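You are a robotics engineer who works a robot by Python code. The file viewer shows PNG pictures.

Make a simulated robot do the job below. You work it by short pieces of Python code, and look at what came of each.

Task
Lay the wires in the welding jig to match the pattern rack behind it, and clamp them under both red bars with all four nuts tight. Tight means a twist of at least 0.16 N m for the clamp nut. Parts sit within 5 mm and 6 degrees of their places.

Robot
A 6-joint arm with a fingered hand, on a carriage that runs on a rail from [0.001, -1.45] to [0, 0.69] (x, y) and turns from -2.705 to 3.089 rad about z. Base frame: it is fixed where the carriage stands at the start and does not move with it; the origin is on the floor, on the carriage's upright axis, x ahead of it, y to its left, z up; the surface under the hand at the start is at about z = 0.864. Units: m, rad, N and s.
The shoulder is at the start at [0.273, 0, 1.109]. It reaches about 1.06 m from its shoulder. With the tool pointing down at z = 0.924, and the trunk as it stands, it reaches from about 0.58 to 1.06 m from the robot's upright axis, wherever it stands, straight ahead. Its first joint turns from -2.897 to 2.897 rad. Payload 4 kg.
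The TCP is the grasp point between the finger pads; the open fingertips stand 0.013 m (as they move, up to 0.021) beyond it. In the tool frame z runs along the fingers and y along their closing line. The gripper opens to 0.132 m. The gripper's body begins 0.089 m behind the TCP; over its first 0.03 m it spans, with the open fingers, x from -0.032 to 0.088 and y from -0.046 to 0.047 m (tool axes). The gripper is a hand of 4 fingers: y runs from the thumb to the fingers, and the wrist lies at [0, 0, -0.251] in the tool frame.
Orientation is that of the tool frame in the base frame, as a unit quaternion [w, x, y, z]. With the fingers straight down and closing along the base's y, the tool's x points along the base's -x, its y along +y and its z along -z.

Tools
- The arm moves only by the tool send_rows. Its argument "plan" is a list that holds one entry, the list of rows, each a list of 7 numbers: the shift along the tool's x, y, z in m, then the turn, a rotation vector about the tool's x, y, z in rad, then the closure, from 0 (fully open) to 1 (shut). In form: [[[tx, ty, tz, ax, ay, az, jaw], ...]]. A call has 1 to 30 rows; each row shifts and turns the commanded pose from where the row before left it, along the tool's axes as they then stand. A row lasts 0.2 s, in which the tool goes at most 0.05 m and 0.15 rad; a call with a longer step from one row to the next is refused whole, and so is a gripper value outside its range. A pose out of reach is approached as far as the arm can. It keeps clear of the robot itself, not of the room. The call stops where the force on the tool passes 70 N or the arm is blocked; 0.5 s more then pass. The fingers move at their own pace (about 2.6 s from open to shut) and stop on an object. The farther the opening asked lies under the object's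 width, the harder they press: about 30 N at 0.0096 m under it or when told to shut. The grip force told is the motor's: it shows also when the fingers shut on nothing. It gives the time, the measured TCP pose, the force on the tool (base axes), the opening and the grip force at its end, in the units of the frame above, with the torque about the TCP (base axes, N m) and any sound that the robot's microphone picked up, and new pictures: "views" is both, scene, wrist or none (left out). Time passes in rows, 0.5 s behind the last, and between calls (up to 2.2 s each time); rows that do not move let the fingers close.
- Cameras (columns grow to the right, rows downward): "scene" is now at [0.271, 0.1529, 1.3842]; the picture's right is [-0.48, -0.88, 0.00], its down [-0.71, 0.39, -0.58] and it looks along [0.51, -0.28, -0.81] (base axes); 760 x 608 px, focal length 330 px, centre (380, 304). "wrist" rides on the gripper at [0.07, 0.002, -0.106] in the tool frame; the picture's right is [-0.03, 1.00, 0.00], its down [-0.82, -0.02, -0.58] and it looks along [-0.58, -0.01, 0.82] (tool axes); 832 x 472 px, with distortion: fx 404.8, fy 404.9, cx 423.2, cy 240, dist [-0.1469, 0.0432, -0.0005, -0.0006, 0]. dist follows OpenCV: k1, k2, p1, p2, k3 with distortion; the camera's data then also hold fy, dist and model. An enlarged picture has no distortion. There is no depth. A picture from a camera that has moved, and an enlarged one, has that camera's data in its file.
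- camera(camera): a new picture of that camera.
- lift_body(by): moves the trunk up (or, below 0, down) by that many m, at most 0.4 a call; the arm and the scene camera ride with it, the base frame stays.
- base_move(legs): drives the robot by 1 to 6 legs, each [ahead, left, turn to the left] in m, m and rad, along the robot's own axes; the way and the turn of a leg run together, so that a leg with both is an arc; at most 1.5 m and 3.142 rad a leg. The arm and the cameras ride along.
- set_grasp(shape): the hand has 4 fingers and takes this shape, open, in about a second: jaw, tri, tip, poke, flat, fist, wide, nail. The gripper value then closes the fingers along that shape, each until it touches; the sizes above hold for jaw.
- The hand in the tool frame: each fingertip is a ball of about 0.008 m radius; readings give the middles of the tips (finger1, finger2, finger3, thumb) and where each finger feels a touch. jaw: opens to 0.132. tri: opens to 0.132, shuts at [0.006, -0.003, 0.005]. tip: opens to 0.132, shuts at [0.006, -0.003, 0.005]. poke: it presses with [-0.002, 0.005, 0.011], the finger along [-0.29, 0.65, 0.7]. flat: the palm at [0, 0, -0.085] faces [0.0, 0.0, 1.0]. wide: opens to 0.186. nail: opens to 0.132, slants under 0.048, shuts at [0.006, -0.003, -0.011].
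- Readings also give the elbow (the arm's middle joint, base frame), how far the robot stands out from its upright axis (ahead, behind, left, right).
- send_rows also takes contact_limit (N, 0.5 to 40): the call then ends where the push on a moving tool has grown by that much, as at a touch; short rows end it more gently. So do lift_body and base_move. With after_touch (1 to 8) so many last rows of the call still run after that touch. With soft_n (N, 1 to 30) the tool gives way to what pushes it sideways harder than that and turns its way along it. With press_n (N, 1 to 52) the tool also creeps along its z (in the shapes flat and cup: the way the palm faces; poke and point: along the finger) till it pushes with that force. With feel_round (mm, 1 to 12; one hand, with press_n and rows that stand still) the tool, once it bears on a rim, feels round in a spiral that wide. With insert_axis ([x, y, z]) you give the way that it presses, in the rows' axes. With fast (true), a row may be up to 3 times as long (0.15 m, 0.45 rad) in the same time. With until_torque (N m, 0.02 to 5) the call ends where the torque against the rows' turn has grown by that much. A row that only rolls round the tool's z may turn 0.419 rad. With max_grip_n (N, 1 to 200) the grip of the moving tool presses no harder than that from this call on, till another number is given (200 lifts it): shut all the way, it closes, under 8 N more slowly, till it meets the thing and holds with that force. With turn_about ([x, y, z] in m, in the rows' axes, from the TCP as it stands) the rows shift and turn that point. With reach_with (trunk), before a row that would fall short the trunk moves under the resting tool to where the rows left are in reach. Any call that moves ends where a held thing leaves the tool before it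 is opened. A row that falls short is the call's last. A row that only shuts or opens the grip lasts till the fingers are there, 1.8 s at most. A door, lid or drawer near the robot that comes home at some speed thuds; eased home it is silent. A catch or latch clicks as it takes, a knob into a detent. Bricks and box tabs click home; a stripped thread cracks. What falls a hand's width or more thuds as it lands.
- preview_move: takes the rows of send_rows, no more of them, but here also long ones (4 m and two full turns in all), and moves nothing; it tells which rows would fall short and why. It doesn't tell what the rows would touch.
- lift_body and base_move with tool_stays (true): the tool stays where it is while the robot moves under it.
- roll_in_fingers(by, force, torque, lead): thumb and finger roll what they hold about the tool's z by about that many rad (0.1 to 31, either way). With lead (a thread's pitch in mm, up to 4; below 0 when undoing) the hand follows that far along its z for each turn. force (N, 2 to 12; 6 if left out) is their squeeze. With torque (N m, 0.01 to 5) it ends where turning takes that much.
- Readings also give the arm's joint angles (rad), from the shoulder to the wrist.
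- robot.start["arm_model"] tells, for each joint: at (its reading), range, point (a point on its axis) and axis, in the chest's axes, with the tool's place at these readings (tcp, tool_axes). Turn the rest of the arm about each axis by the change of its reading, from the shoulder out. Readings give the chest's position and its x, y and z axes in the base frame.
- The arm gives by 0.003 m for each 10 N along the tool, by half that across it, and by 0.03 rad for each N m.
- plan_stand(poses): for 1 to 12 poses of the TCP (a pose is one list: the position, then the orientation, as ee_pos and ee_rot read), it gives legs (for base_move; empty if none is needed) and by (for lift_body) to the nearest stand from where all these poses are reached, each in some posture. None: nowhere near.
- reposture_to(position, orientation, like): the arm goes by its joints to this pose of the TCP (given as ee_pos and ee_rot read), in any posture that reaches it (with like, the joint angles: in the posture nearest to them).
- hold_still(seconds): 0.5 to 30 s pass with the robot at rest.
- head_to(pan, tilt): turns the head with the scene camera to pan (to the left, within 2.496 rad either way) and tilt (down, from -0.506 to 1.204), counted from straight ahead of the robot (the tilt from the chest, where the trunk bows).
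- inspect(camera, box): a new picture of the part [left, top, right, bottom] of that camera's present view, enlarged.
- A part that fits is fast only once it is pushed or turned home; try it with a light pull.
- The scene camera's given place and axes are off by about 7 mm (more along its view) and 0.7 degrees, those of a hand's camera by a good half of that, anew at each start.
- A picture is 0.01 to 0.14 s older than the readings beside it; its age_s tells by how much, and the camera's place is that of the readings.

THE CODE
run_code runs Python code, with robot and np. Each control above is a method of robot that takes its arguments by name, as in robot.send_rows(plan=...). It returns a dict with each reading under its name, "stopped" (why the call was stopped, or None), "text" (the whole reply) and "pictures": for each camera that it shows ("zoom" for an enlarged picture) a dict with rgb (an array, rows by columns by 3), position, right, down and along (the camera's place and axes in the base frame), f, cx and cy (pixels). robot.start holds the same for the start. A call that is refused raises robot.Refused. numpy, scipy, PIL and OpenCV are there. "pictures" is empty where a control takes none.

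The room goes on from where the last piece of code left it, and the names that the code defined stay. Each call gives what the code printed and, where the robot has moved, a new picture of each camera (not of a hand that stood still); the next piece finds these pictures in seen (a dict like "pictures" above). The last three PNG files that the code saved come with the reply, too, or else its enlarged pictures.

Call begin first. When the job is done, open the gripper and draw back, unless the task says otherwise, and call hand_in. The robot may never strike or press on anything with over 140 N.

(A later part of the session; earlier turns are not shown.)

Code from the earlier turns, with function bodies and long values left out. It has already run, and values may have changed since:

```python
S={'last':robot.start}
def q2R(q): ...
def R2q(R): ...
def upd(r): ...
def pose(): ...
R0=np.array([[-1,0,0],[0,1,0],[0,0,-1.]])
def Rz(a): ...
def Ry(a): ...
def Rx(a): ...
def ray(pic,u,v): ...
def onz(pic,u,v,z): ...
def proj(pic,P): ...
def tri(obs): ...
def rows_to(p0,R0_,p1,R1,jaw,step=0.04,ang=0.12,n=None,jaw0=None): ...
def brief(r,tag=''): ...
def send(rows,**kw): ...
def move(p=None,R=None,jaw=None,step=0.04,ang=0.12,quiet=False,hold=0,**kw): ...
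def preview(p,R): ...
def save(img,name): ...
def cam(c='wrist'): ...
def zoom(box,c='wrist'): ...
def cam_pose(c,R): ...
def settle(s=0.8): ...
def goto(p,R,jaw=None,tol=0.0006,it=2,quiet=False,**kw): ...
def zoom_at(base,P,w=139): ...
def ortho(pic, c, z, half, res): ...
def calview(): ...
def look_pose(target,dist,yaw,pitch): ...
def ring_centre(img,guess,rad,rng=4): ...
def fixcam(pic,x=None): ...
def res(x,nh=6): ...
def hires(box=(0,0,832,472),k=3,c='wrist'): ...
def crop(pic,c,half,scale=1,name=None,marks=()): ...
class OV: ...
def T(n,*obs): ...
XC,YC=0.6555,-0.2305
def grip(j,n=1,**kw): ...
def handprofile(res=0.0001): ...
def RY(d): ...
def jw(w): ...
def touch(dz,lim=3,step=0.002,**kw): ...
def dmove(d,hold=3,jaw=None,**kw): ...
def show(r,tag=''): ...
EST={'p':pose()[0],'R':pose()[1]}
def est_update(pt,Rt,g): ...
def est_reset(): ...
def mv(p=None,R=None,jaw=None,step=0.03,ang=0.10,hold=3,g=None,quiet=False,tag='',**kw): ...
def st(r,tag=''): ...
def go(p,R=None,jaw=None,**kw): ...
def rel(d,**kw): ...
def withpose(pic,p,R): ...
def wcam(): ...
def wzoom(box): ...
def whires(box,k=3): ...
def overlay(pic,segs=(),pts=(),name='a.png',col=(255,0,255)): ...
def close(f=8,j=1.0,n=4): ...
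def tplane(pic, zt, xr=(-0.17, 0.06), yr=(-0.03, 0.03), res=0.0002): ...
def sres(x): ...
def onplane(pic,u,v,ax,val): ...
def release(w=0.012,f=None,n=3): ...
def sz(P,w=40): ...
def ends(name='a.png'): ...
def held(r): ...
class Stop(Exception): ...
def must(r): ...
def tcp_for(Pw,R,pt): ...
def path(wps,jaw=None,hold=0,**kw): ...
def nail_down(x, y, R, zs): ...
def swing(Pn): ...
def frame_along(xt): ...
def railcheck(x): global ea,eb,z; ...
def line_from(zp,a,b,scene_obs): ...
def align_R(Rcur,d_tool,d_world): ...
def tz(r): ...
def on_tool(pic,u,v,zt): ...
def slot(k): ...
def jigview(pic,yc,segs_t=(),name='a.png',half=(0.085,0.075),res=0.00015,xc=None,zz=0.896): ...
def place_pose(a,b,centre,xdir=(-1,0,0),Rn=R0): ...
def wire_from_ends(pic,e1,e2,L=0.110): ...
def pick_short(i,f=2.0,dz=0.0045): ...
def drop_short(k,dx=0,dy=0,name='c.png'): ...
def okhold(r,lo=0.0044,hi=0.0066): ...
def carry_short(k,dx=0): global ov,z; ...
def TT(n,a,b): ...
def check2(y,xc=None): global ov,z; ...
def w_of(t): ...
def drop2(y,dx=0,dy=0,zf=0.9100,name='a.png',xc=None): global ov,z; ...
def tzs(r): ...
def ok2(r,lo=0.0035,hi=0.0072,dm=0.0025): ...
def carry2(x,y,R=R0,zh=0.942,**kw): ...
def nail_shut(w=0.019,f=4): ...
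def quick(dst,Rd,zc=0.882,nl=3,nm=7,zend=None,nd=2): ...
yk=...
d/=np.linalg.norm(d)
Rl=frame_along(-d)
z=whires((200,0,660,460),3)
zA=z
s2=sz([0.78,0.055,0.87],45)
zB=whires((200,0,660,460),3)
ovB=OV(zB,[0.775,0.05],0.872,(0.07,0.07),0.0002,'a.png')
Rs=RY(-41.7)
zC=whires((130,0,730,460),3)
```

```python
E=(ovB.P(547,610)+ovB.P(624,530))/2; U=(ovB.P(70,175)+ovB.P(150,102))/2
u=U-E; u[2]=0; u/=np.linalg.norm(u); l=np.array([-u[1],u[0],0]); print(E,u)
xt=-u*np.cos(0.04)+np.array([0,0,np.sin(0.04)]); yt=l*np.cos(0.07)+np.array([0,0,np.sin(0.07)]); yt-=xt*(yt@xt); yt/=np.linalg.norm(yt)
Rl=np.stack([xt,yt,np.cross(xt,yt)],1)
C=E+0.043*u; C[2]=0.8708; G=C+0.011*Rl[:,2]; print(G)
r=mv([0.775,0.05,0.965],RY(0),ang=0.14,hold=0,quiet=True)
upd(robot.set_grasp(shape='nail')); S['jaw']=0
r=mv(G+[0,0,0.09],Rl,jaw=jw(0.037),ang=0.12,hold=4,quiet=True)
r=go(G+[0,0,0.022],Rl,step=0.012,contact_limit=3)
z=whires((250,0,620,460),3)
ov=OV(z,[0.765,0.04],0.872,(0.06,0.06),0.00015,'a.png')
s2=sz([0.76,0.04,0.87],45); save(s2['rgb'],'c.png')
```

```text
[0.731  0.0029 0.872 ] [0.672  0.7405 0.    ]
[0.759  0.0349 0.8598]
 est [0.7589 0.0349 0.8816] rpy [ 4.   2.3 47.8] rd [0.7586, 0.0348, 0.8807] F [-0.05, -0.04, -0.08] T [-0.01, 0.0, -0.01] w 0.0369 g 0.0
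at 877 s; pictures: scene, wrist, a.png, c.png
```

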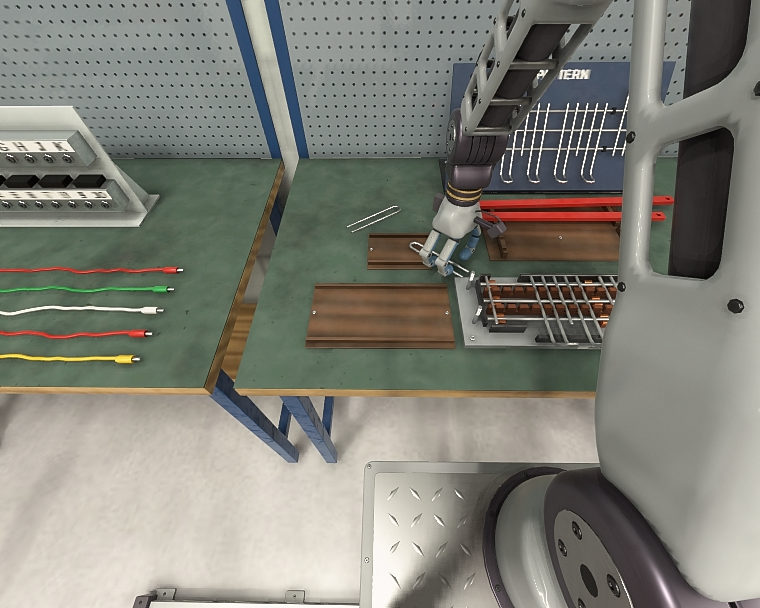

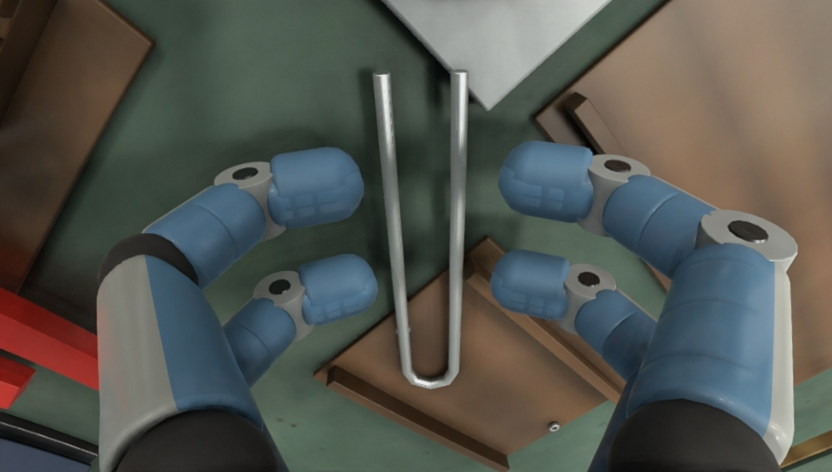

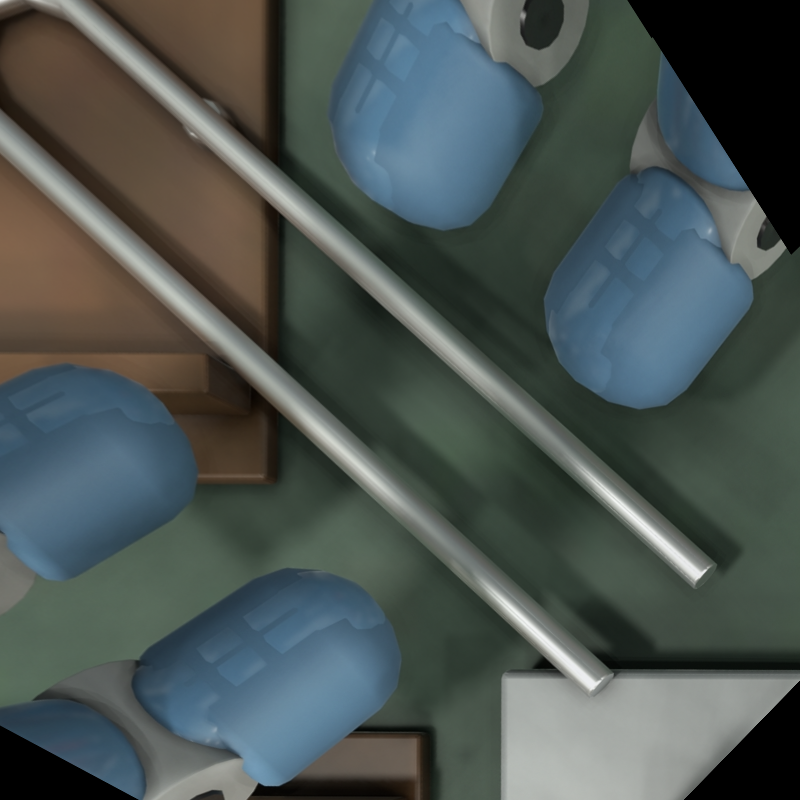

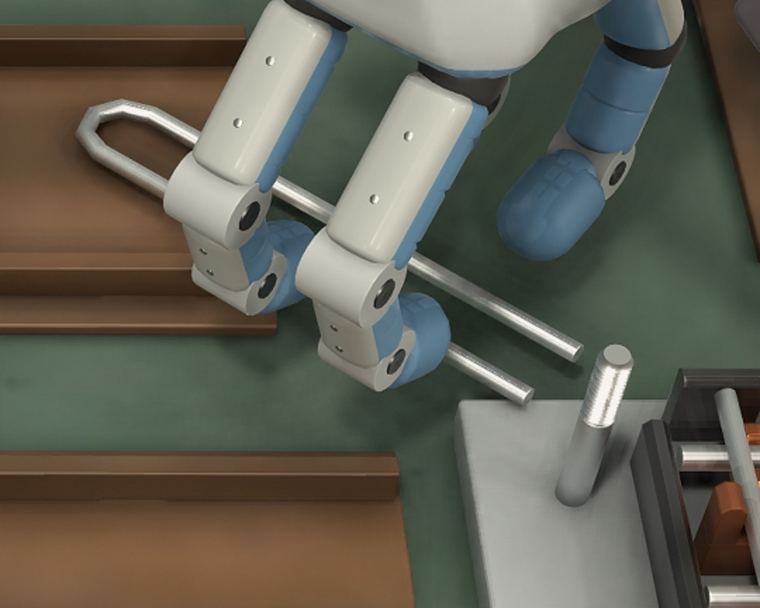

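```python
r=mv(G+[0,0,0.004],Rl,step=0.003,contact_limit=2.5,hold=1,g=0.1)
if not r['stopped']: r=mv(G,Rl,step=0.001,contact_limit=2.5,hold=2,g=0.1)
z=whires((250,0,620,460),3)
ov=OV(z,[0.765,0.04],0.872,(0.06,0.06),0.00015,'a.png')
s2=sz([0.76,0.04,0.87],45); save(s2['rgb'],'c.png')
```

```text
est [0.7591 0.035  0.8639] rpy [ 4.   2.3 47.8] rd [0.7597, 0.0356, 0.8644] F [0.4, -0.1, 0.1] T [0.01, -0.02, -0.03] w 0.0369 g 0.1  
 est [0.7591 0.0349 0.8598] rpy [ 4.   2.3 47.8] rd [0.7595, 0.035, 0.8599] F [-0.15, 0.42, 1.42] T [0.1, 0.0, 0.0] w 0.0369 g 0.0 {'touch': [None, [-0.0227, 0.0221, -0.0033], None, None]}
at 881 s; pictures: scene, wrist, a.png, c.png
```

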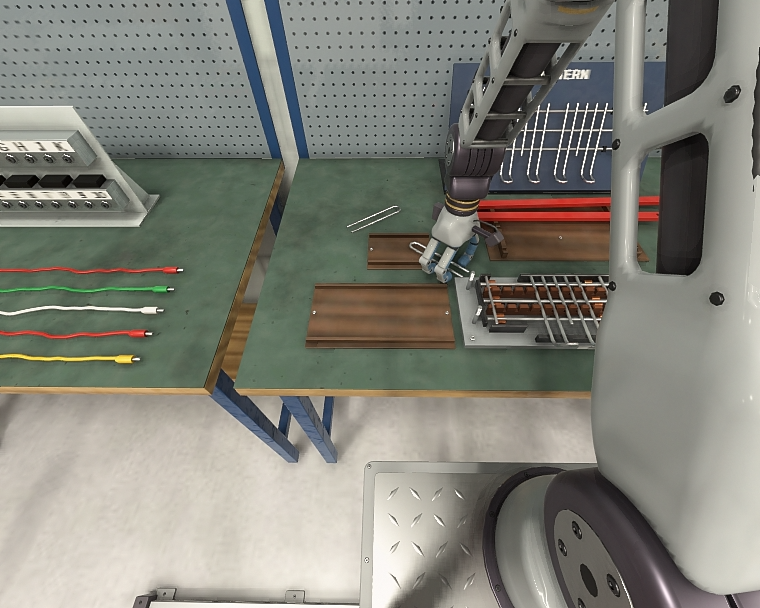

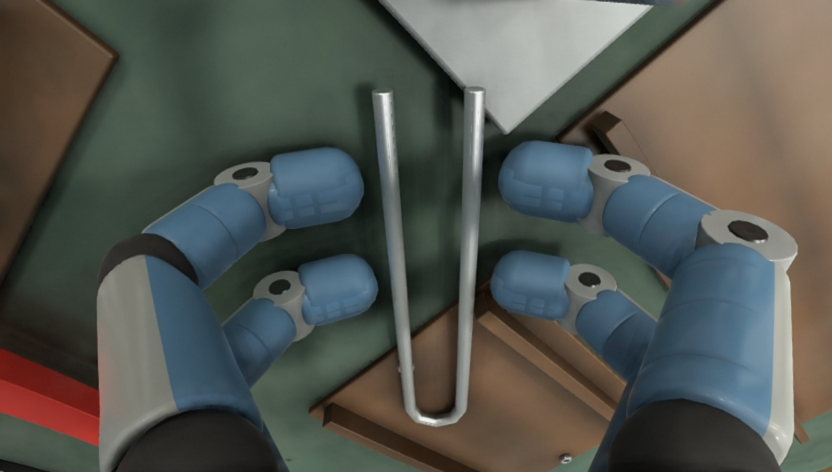

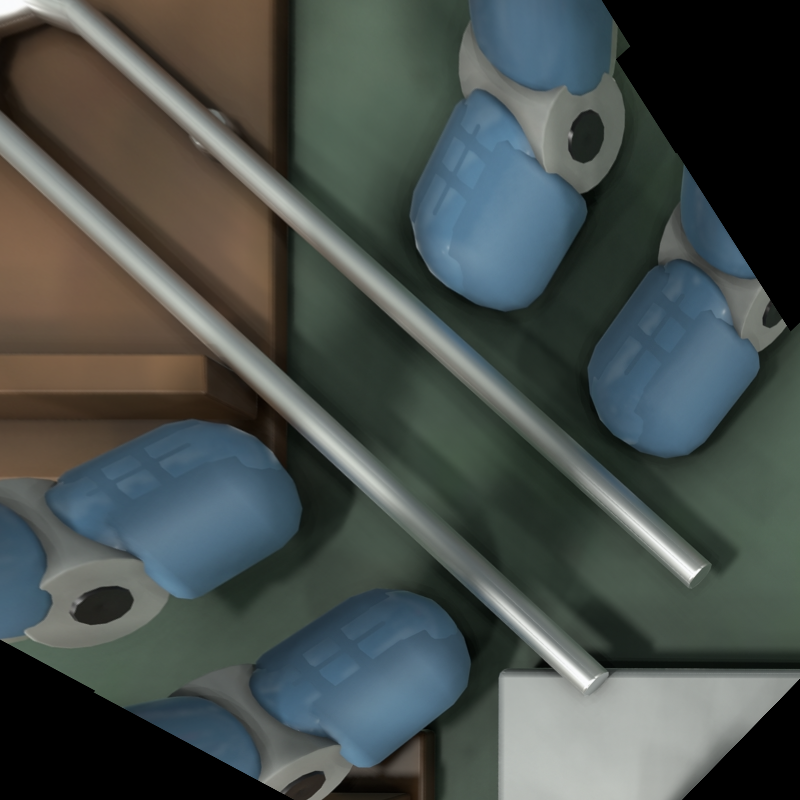

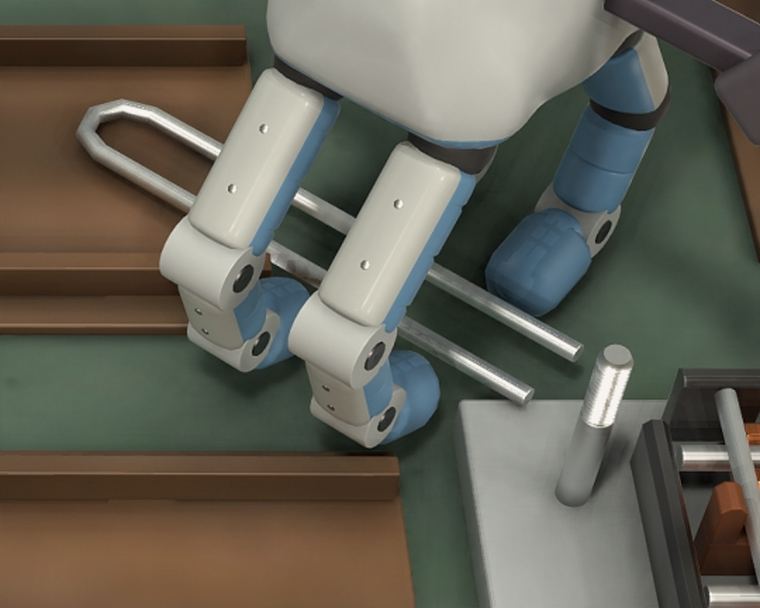

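```python
r=close(4,j=jw(0.019),n=5); t=tzs(r); print(t)
if None not in t and -0.0135<min(t) and max(t)<-0.007:
    p=EST['p'].copy()
    r=path([(p+[0.002,-0.001,0.012],EST['R'],2),(p+[0.004,0.002,0.022],EST['R'],1),([0.80,0.145,0.882],R0,6),([0.80,0.145,0.869],R0,2)])
    print(r['fingertips'])
    if not r['stopped']: release(0.037)
z=whires((300,0,560,472),2); save(z['rgb'],'a.png')
s2=sz([0.80,0.12,0.87],70); save(s2['rgb'],'c.png')
```

```text
close est [0.7591 0.0349 0.8598] rpy [ 4.   2.3 47.8] rd [0.7594, 0.0349, 0.8594] F [-0.12, 0.01, 0.88] T [0.02, 0.01, 0.02] w 0.0242 g 4.0 {'touch': [[0.0173, 0.0121, -0.0132], [-0.0192, 0.0133, -0.0116], [-0.018, -0.0143, -0.0105], [0.0185, -0.0148, -0.0123]]} 
[[0.0182, 0.0179, -0.0105], [-0.0177, 0.019, -0.0106], [-0.0178, -0.02, -0.0108], [0.0176, -0.0211, -0.0109]]
[-0.0132, -0.0116, -0.0105, -0.0123]
path est [0.8001 0.1451 0.8692] rpy [ 0.  -0.1  0. ] rd [0.8004, 0.1454, 0.8702] F [-0.2, 0.1, -0.1] T [-0.02, -0.01, 0.01] w 0.0237 g 4.5 {'touch': [[0.0179, 0.0119, -0.0128], [-0.0197, 0.0129, -0.0126], [-0.0176, -0.0144, -0.0117], [0.0189, -0.0136, -0.0114]]} 
[[0.0182, 0.0179, -0.0105], [-0.0177, 0.019, -0.0106], [-0.0178, -0.02, -0.0108], [0.0176, -0.0211, -0.0109]]
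open est [0.8001 0.1451 0.8692] rpy [ 0.  -0.1  0. ] rd [0.8004, 0.1453, 0.8705] F [-0.08, -0.11, -0.04] T [0.03, -0.04, -0.03] w 0.0352 g 0.1
at 887 s; pictures: scene, wrist, a.png, c.png
```

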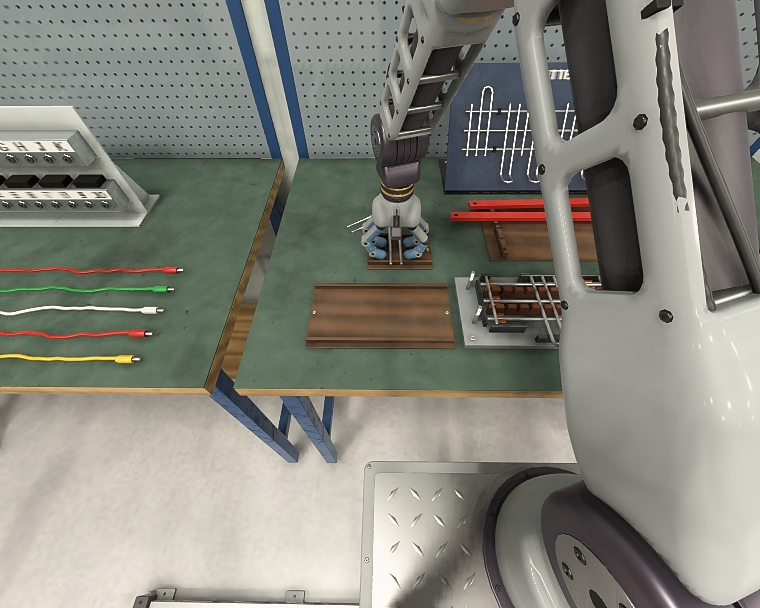

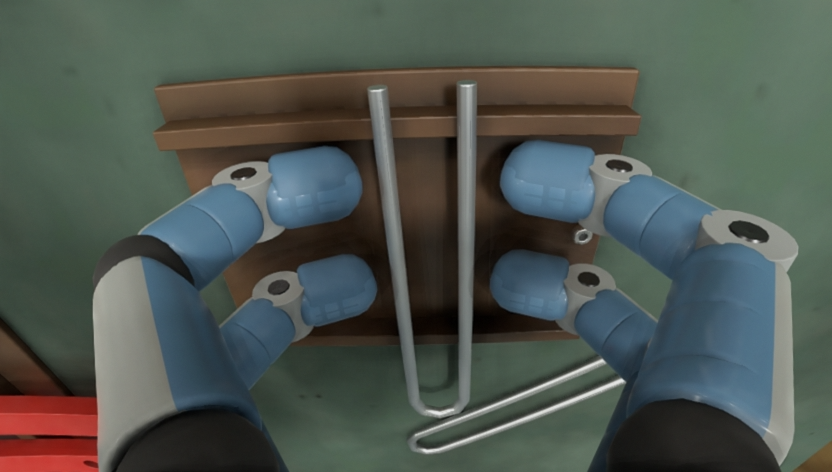

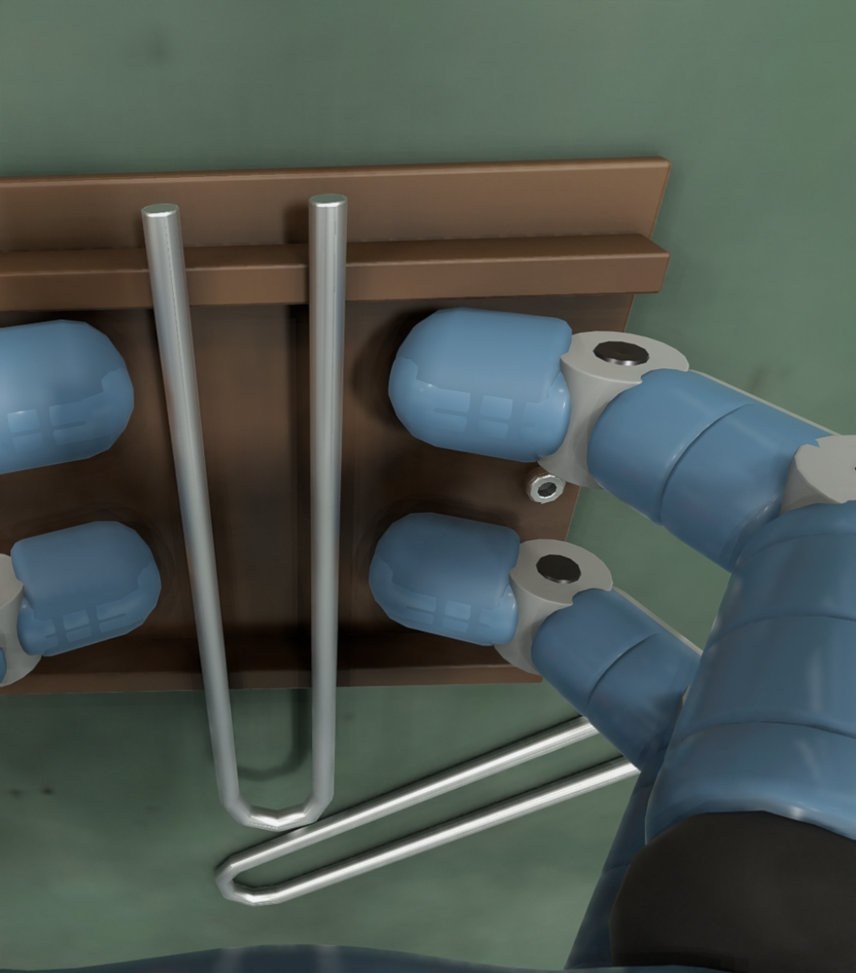

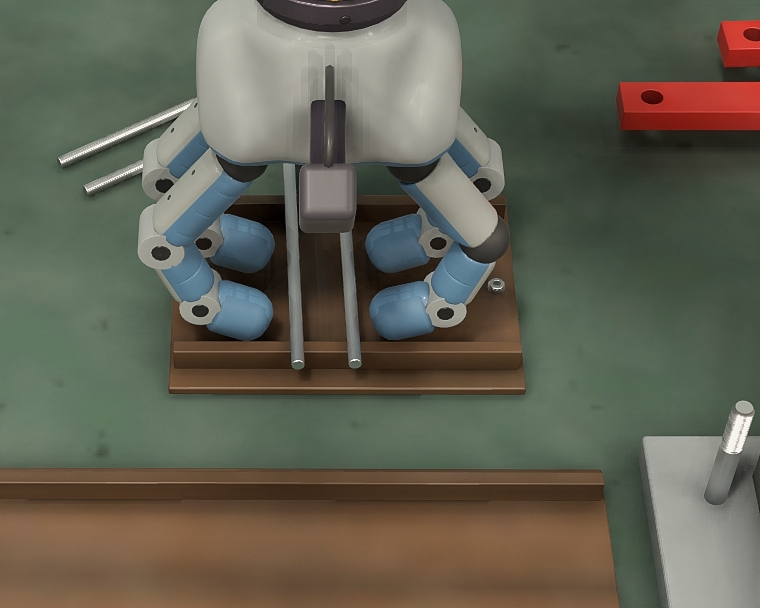

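```python
r=mv([0.805,0.145,0.94],R0,step=0.012,quiet=True)
upd(robot.set_grasp(shape='jaw')); S['jaw']=0
r=mv([0.818,0.145,0.93],R0,jaw=jw(0.045),hold=8,quiet=True)
r=go([0.818,0.145,0.915],R0,step=0.012)
z=whires((130,0,730,460),3)
ov=OV(z,[0.83,0.145],0.8765,(0.085,0.05),0.0002,'a.png')
```

```text
est [0.8177 0.145  0.915 ] rpy [0. 0. 0.] rd [0.8169, 0.145, 0.915] F [0.0, 0.04, 0.04] T [0.03, -0.02, 0.0] w 0.045 g 0.1
at 894 s; pictures: scene, wrist, a.png
```

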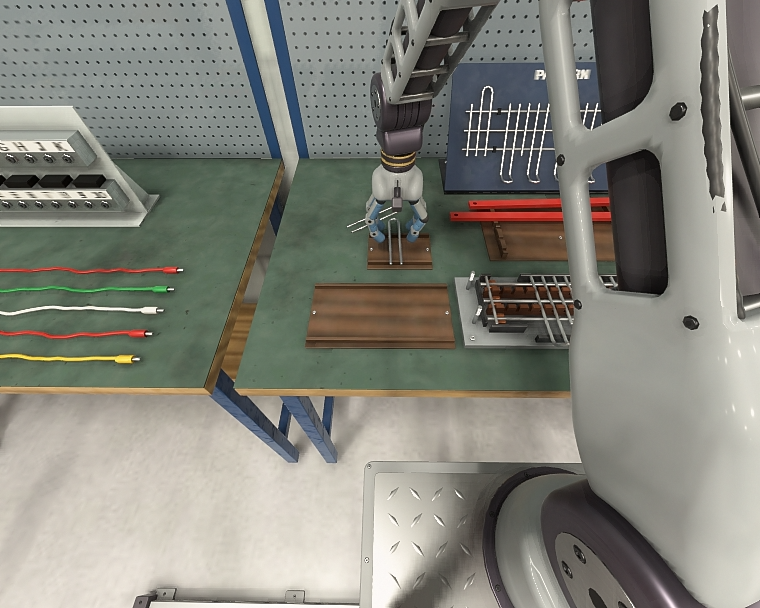

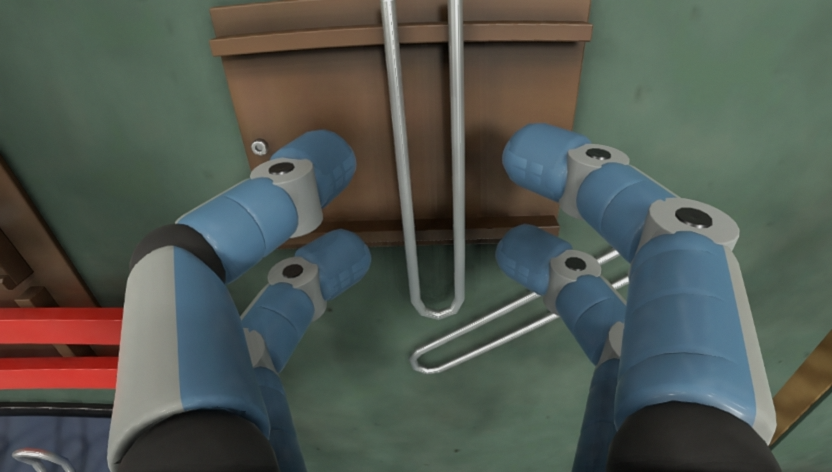

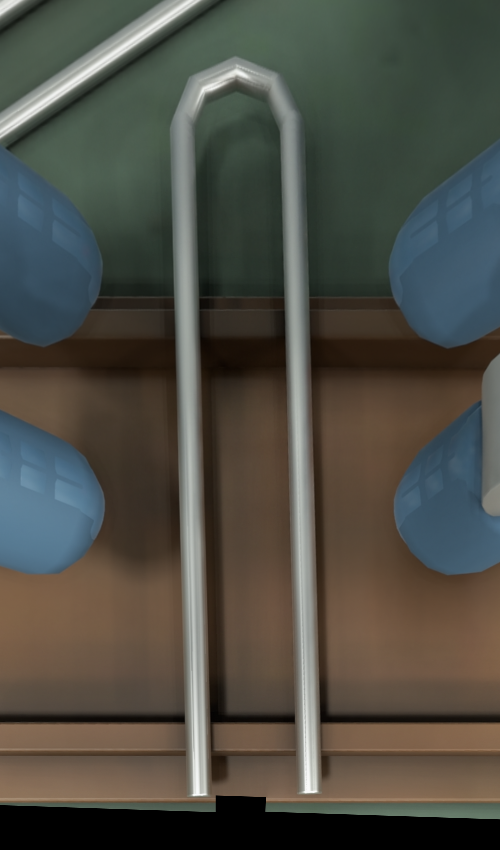

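```python
Rh=RY(1.4)
r=mv([0.8175,0.1459,0.895],Rh,jaw=jw(0.040),step=0.008,quiet=True)
r=go([0.8175,0.1459,0.8824],Rh,step=0.004)
r=close(3,j=jw(0.022),n=6); print(tzs(r))
if okhold(r,0.0046,0.0062):
    yk=slot(1.5)
    carry2(XC-0.0545+0.0615,yk+0.001,zh=0.947)
    check2(yk,xc=XC+0.005)
```

```text
est [0.8174 0.1456 0.8822] rpy [0.  0.  1.4] rd [0.8169, 0.1446, 0.8814] F [-0.28, -0.11, 0.47] T [0.02, -0.01, -0.01] w 0.0406 g 0.1  
close est [0.8174 0.1456 0.8822] rpy [0.  0.  1.4] rd [0.8169, 0.1446, 0.8814] F [0.04, -0.01, -0.07] T [0.0, 0.02, 0.0] w 0.0241 g 2.9 {'touch': [[0.0174, 0.0134, 0.0046], [-0.019, 0.0139, 0.0046], [-0.0184, -0.0112, 0.0047], [0.019, -0.0135, 0.0052]]} 
[[0.0179, 0.0207, 0.0045], [-0.0179, 0.021, 0.0044], [-0.0186, -0.0191, 0.0058], [0.0194, -0.0206, 0.0045]]
[0.0046, 0.0046, 0.0047, 0.0052]
[0.005, 0.0048, 0.004, 0.0051] 0.0241
[0.0054, 0.005, 0.0052, 0.0051] 0.0241
 est [ 0.6627 -0.0646  0.9141] rpy [-0.  -0.  -0.1] rd [0.6633, -0.0649, 0.9145] F [0.14, 0.3, -0.72] T [-0.02, 0.04, 0.0] w 0.0241 g 2.9 {'touch': [[0.0185, 0.014, 0.0043], [-0.0195, 0.0154, 0.0049], [-0.0181, -0.0115, 0.0054], [0.0195, -0.013, 0.0047]]} 
[0.0043, 0.0049, 0.0054, 0.0047] 0.0241
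at 908 s; pictures: scene, wrist, a.png
```

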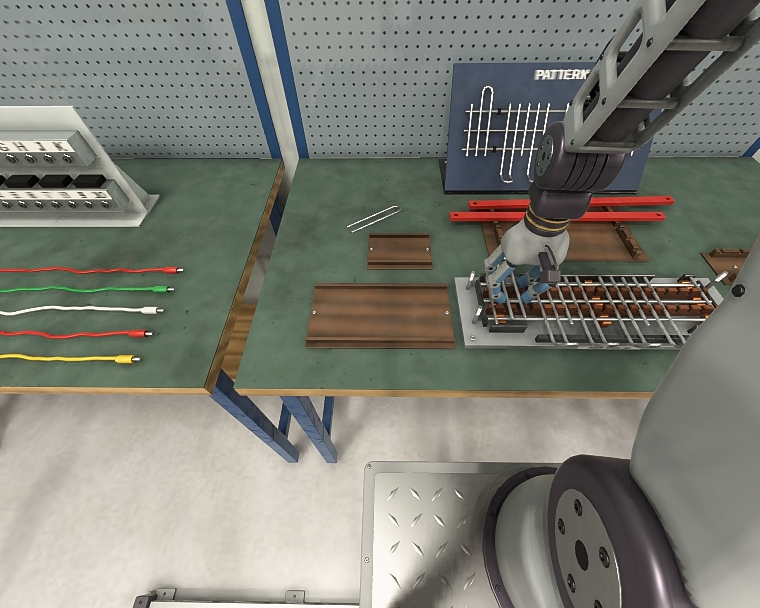

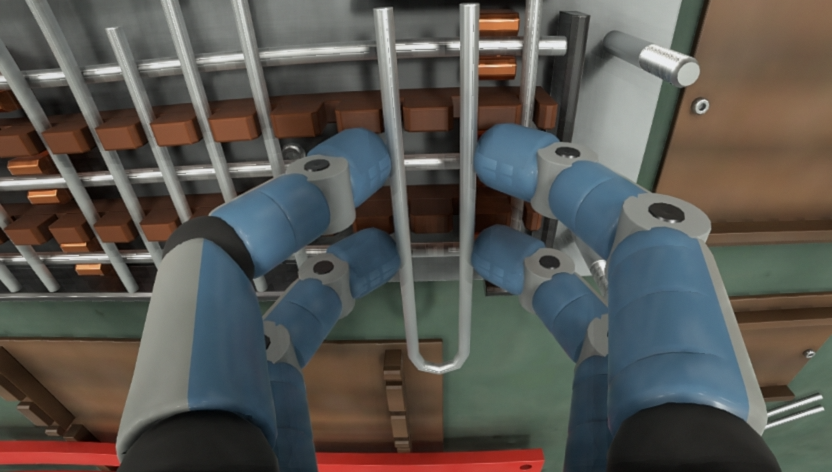

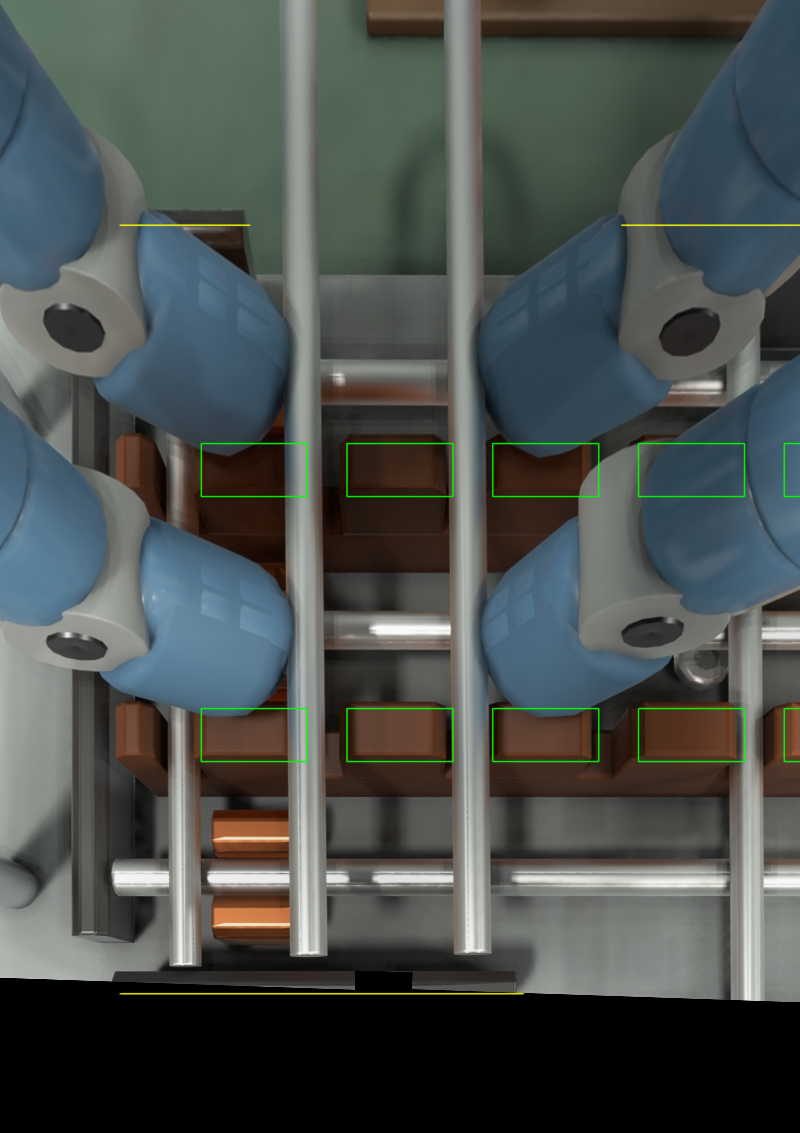

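```python
r=mv(EST['p']+[0.0,-0.0014,0],Rz(np.radians(-0.3))@EST['R'],step=0.002,g=0,hold=2); ok2(r)
check2(yk,xc=XC+0.005)
```

```text
est [ 0.6627 -0.066   0.9141] rpy [-0.  -0.  -0.4] rd [0.6633, -0.0649, 0.9145] F [0.35, -0.32, -0.82] T [-0.04, 0.0, -0.03] w 0.0241 g 3.0 {'touch': [[0.0182, 0.0136, 0.0051], [-0.0189, 0.0155, 0.0053], [-0.0181, -0.0125, 0.0047], [0.019, -0.0121, 0.0047]]} 
[0.0051, 0.0053, 0.0047, 0.0047] 0.0241
at 908 s; pictures: scene, wrist, a.png
```

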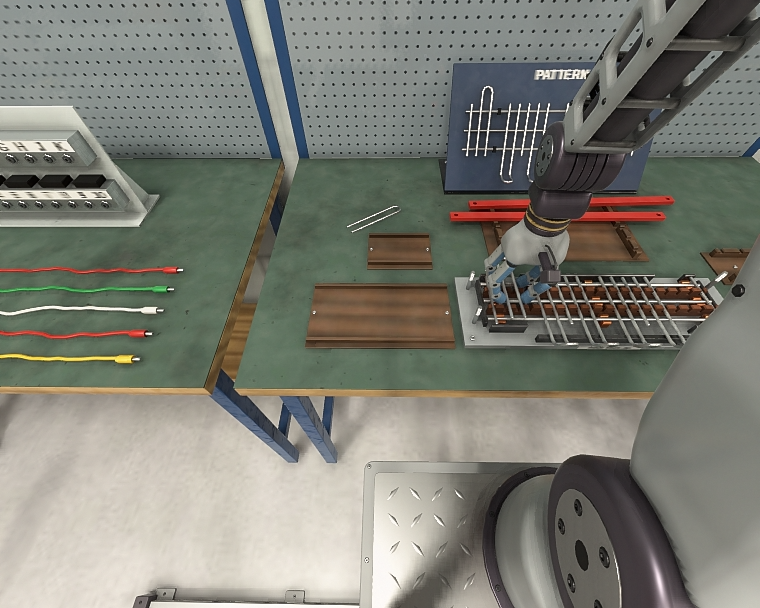

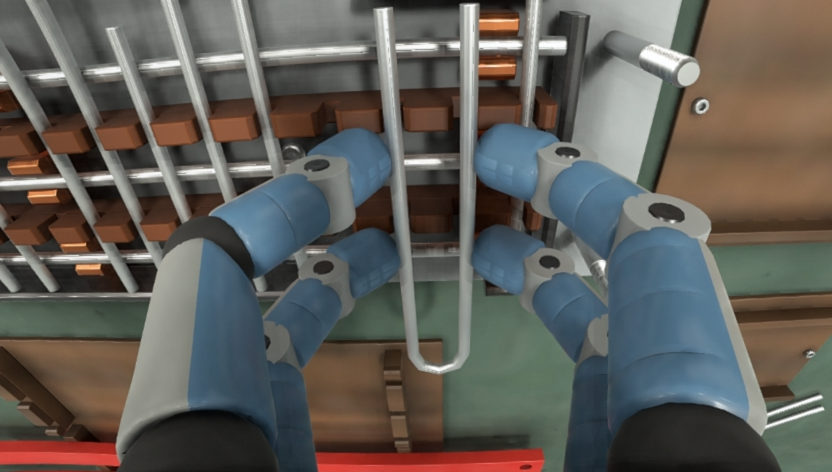

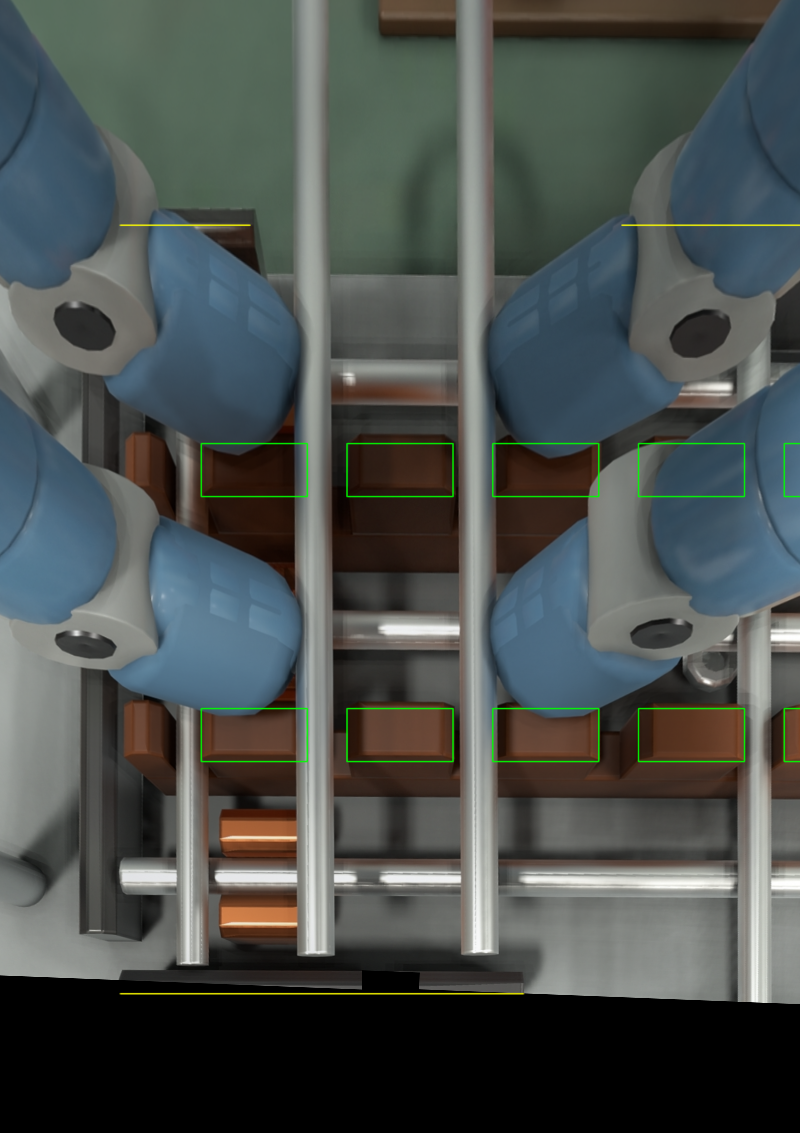

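```python
r=mv(EST['p']+[0.0,-0.0007,-0.003],EST['R'],step=0.002,g=0,hold=2,contact_limit=2.5); ok2(r)
check2(yk,xc=XC+0.005)
```

```text
est [ 0.6624 -0.0657  0.9118] rpy [-0.1 -0.1 -0.2] rd [0.6624, -0.0657, 0.9118] F [-0.43, 0.34, 0.51] T [0.02, 0.0, 0.0] w 0.0241 g 3.3 {'touch': [[0.0194, 0.0155, 0.0071], [-0.0183, 0.015, 0.0053], [-0.0186, -0.0134, 0.0055], [0.0184, -0.0128, 0.0047]]} stopped in row 4: the force on the tool changed by as much as was asked; the commanded pose now lies on the row's line, as far along as the tool got
[0.0071, 0.0053, 0.0055, 0.0047] 0.0241
at 910 s; pictures: scene, wrist, a.png
```

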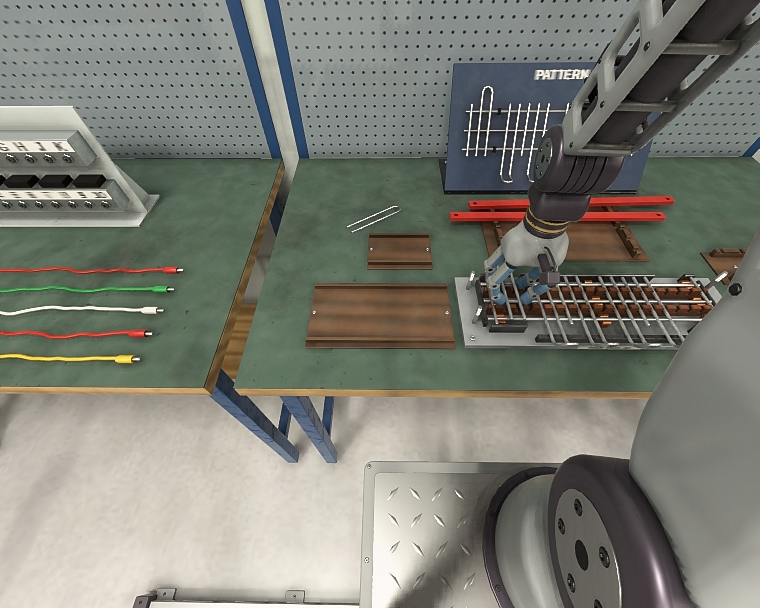

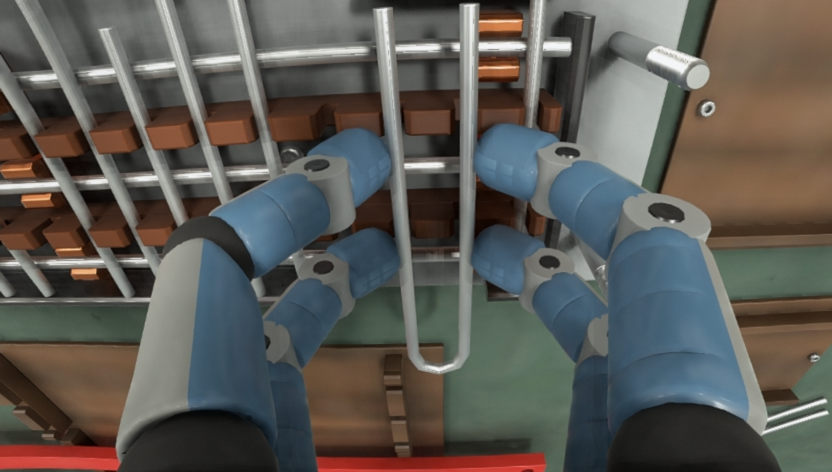

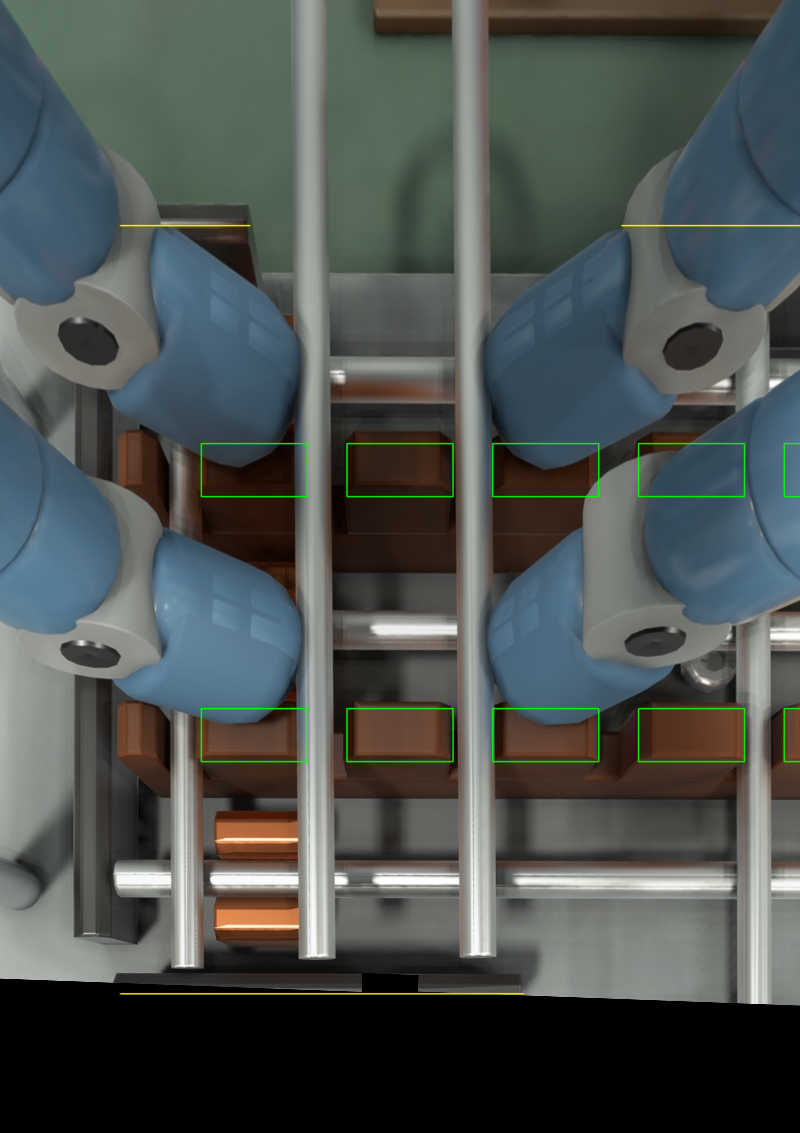

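```python
drop2(yk,dx=0.0,dy=-0.0007,zf=0.9115,xc=XC+0.02)
s2=sz([XC+0.02,yk,0.89],50); save(s2['rgb'],'c.png')
```

```text
est [ 0.6624 -0.066   0.9123] rpy [-0.1 -0.1 -0.2] rd [0.6624, -0.066, 0.9123] F [0.8, -0.2, 0.4] T [0.0, 0.02, 0.0] w 0.0241 g 3.0 {'touch': [[0.0192, 0.015, 0.0066], [-0.0179, 0.0155, 0.0071], [-0.0182, -0.0133, 0.0058], [0.0186, -0.0129, 0.0047]]} stopped in row 2: the force on the tool changed by as much as was asked; the commanded pose now lies on the row's line, as far along as the tool got
open est [ 0.6624 -0.066   0.9123] rpy [-0.1 -0.1 -0.2] rd [0.6624, -0.066, 0.9124] F [-0.11, -0.07, 0.63] T [0.01, -0.02, 0.0] w 0.0332 g 0.1
at 916 s; pictures: scene, wrist, a.png, c.png
```

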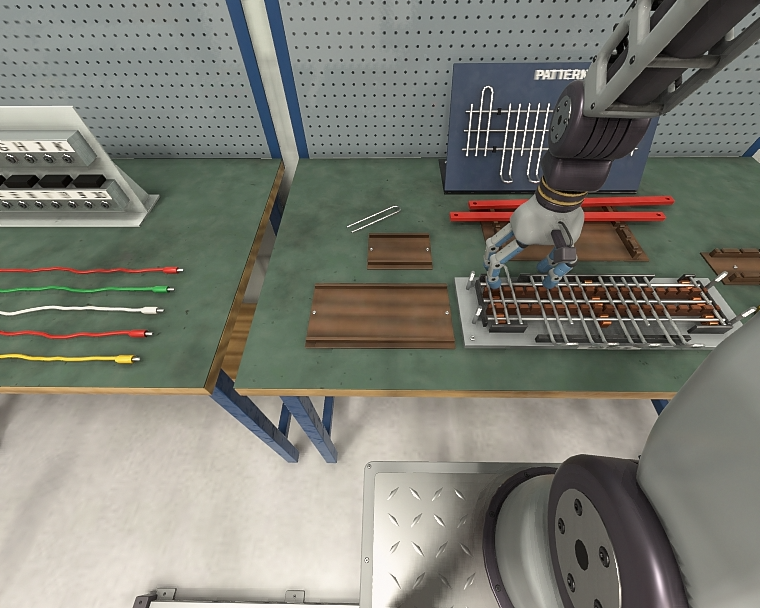

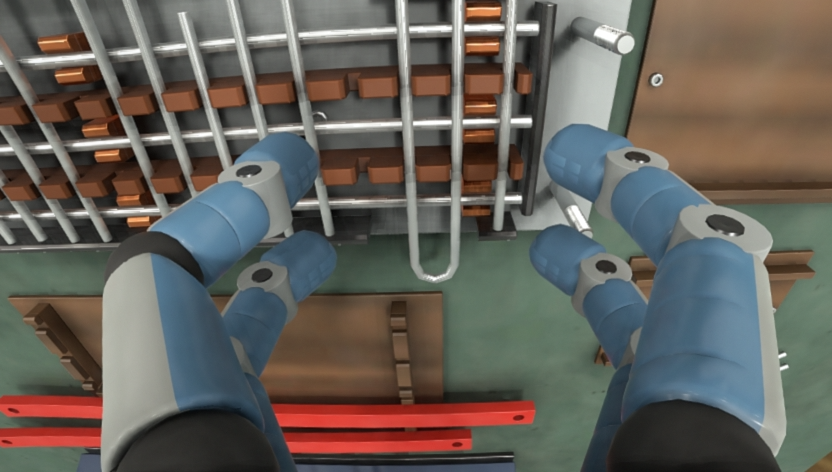

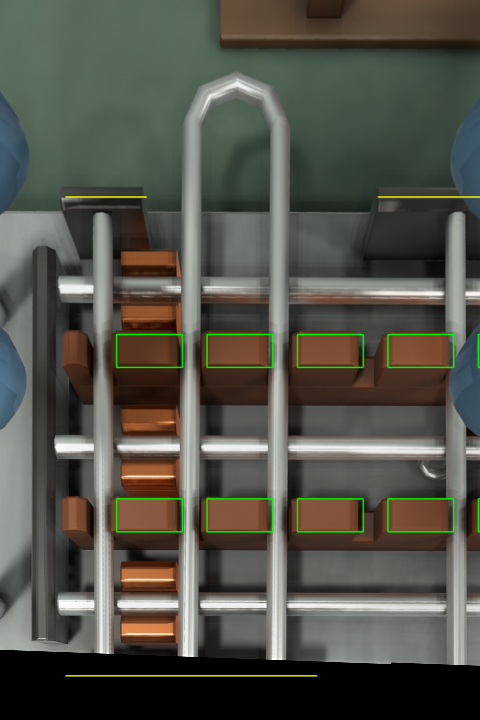

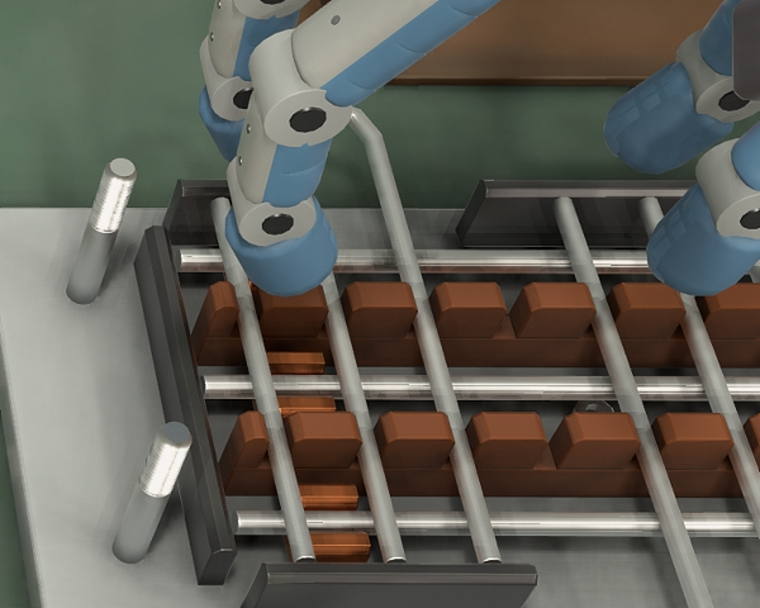

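```python
r=mv([0.70,-0.03,0.98],R0,step=0.025,hold=0,quiet=True)
upd(robot.set_grasp(shape='nail')); S['jaw']=0
r=mv([0.82,0.15,0.98],RY(-110),jaw=jw(0.035),step=0.03,ang=0.14,hold=0)
print(preview([0.92,0.176,0.93],RY(-240.3)))
print(S['last']['text'])
```

```text
est [0.8194 0.1502 0.9795] rpy [  -0.1   -0.  -110. ] rd [0.819, 0.1503, 0.9791] F [0.4, 0.0, 0.6] T [0.01, -0.04, 0.04] w 0.0353 g 0.1  
every row is in reach
fingertips at the last pose, as now bent (base frame): [[0.907, 0.148, 0.941], [0.89, 0.179, 0.941], [0.933, 0.204, 0.941], [0.952, 0.172, 0.941]]
t: 921.0
ee_pos: [0.819, 0.1503, 0.9791]
ee_rot: [-0.001, 0.819, 0.574, -0.001]
contact_force: [0.4, 0.0, 0.6]
wrist_torque: [0.01, -0.04, 0.04]
gripper_width: 0.0353
grasp_force: 0.1
shape: nail
fingertips: [[0.0182, 0.0247, -0.0106], [-0.018, 0.0248, -0.0109], [-0.018, -0.0248, -0.0106], [0.0204, -0.0255, -0.0104]]
joint angles: [-0.312, 0.572, 0.0, 1.705, 0.0, 0.866, 0.663]
elbow: [0.5228, 0.0547, 1.4445]
joints allow a turn about the tool's z of: [2.269, -3.665]
trunk travel left (down, up): [-0.425, 0.203]
robot x, y, heading: [0.0017, -0.0297, 0.002]
stands out: [0.899, 0.3, 0.948, 1.652]
chest position: [0.2733, -0.0285, 1.1091]
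chest axes: [[1.0, 0.0027, -0.0001], [-0.0027, 1.0, 0.0], [0.0001, 0.0, 1.0]]
head pan, tilt: [-0.002, 0.949]
at 921 s; pictures: scene, wrist
```

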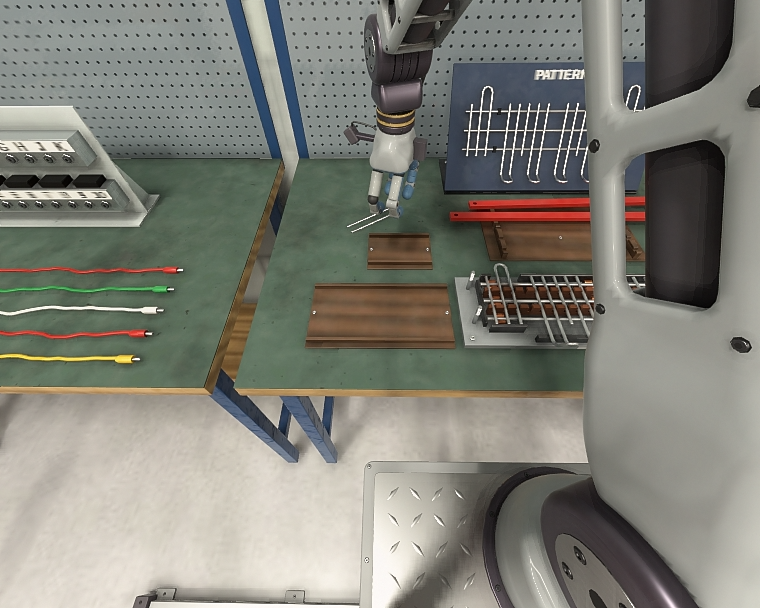

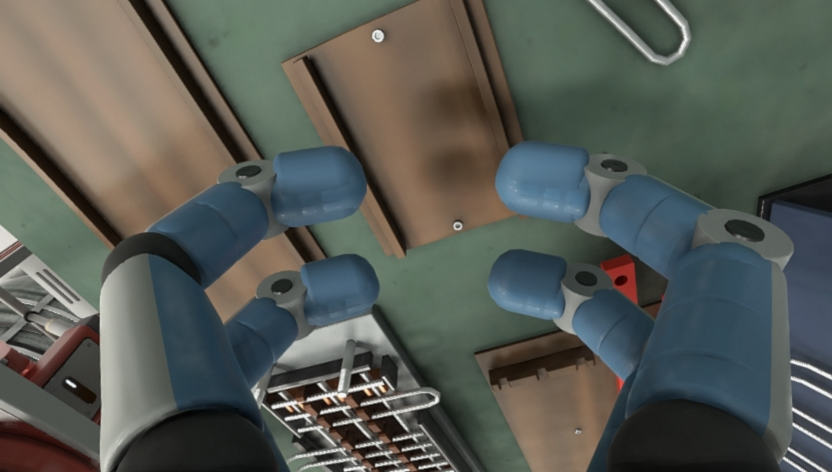

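```python
r=upd(robot.base_move(legs=[[0,0.10,0]])); print(r['stopped'],[l for l in r['text'].split('\n') if 'robot x' in l]); est_reset()
r=mv([0.88,0.21,0.97],RY(-175),ang=0.14,hold=0,quiet=True)
Rh=RY(-240.3)
r=mv([0.92,0.176,0.95],Rh,ang=0.14,hold=0,quiet=True)
r=go([0.92,0.176,0.915],Rh,step=0.012)
z=whires((250,0,620,460),3)
ov=OV(z,[0.91,0.19],0.8632,(0.07,0.085),0.0002,'a.png')
print([l for l in r['text'].split('\n') if 'allow' in l])
```

```text
None ['robot x, y, heading: [-0.0005, 0.075, 0.008]']
 est [0.9201 0.1761 0.9149] rpy [  0.    0.  119.7] rd [0.9204, 0.1764, 0.9146] F [0.11, 0.01, -0.1] T [-0.01, 0.0, -0.01] w 0.0353 g 0.1  
["joints allow a turn about the tool's z of: [0.175, -5.76]"]
at 929 s; pictures: scene, wrist, a.png
```

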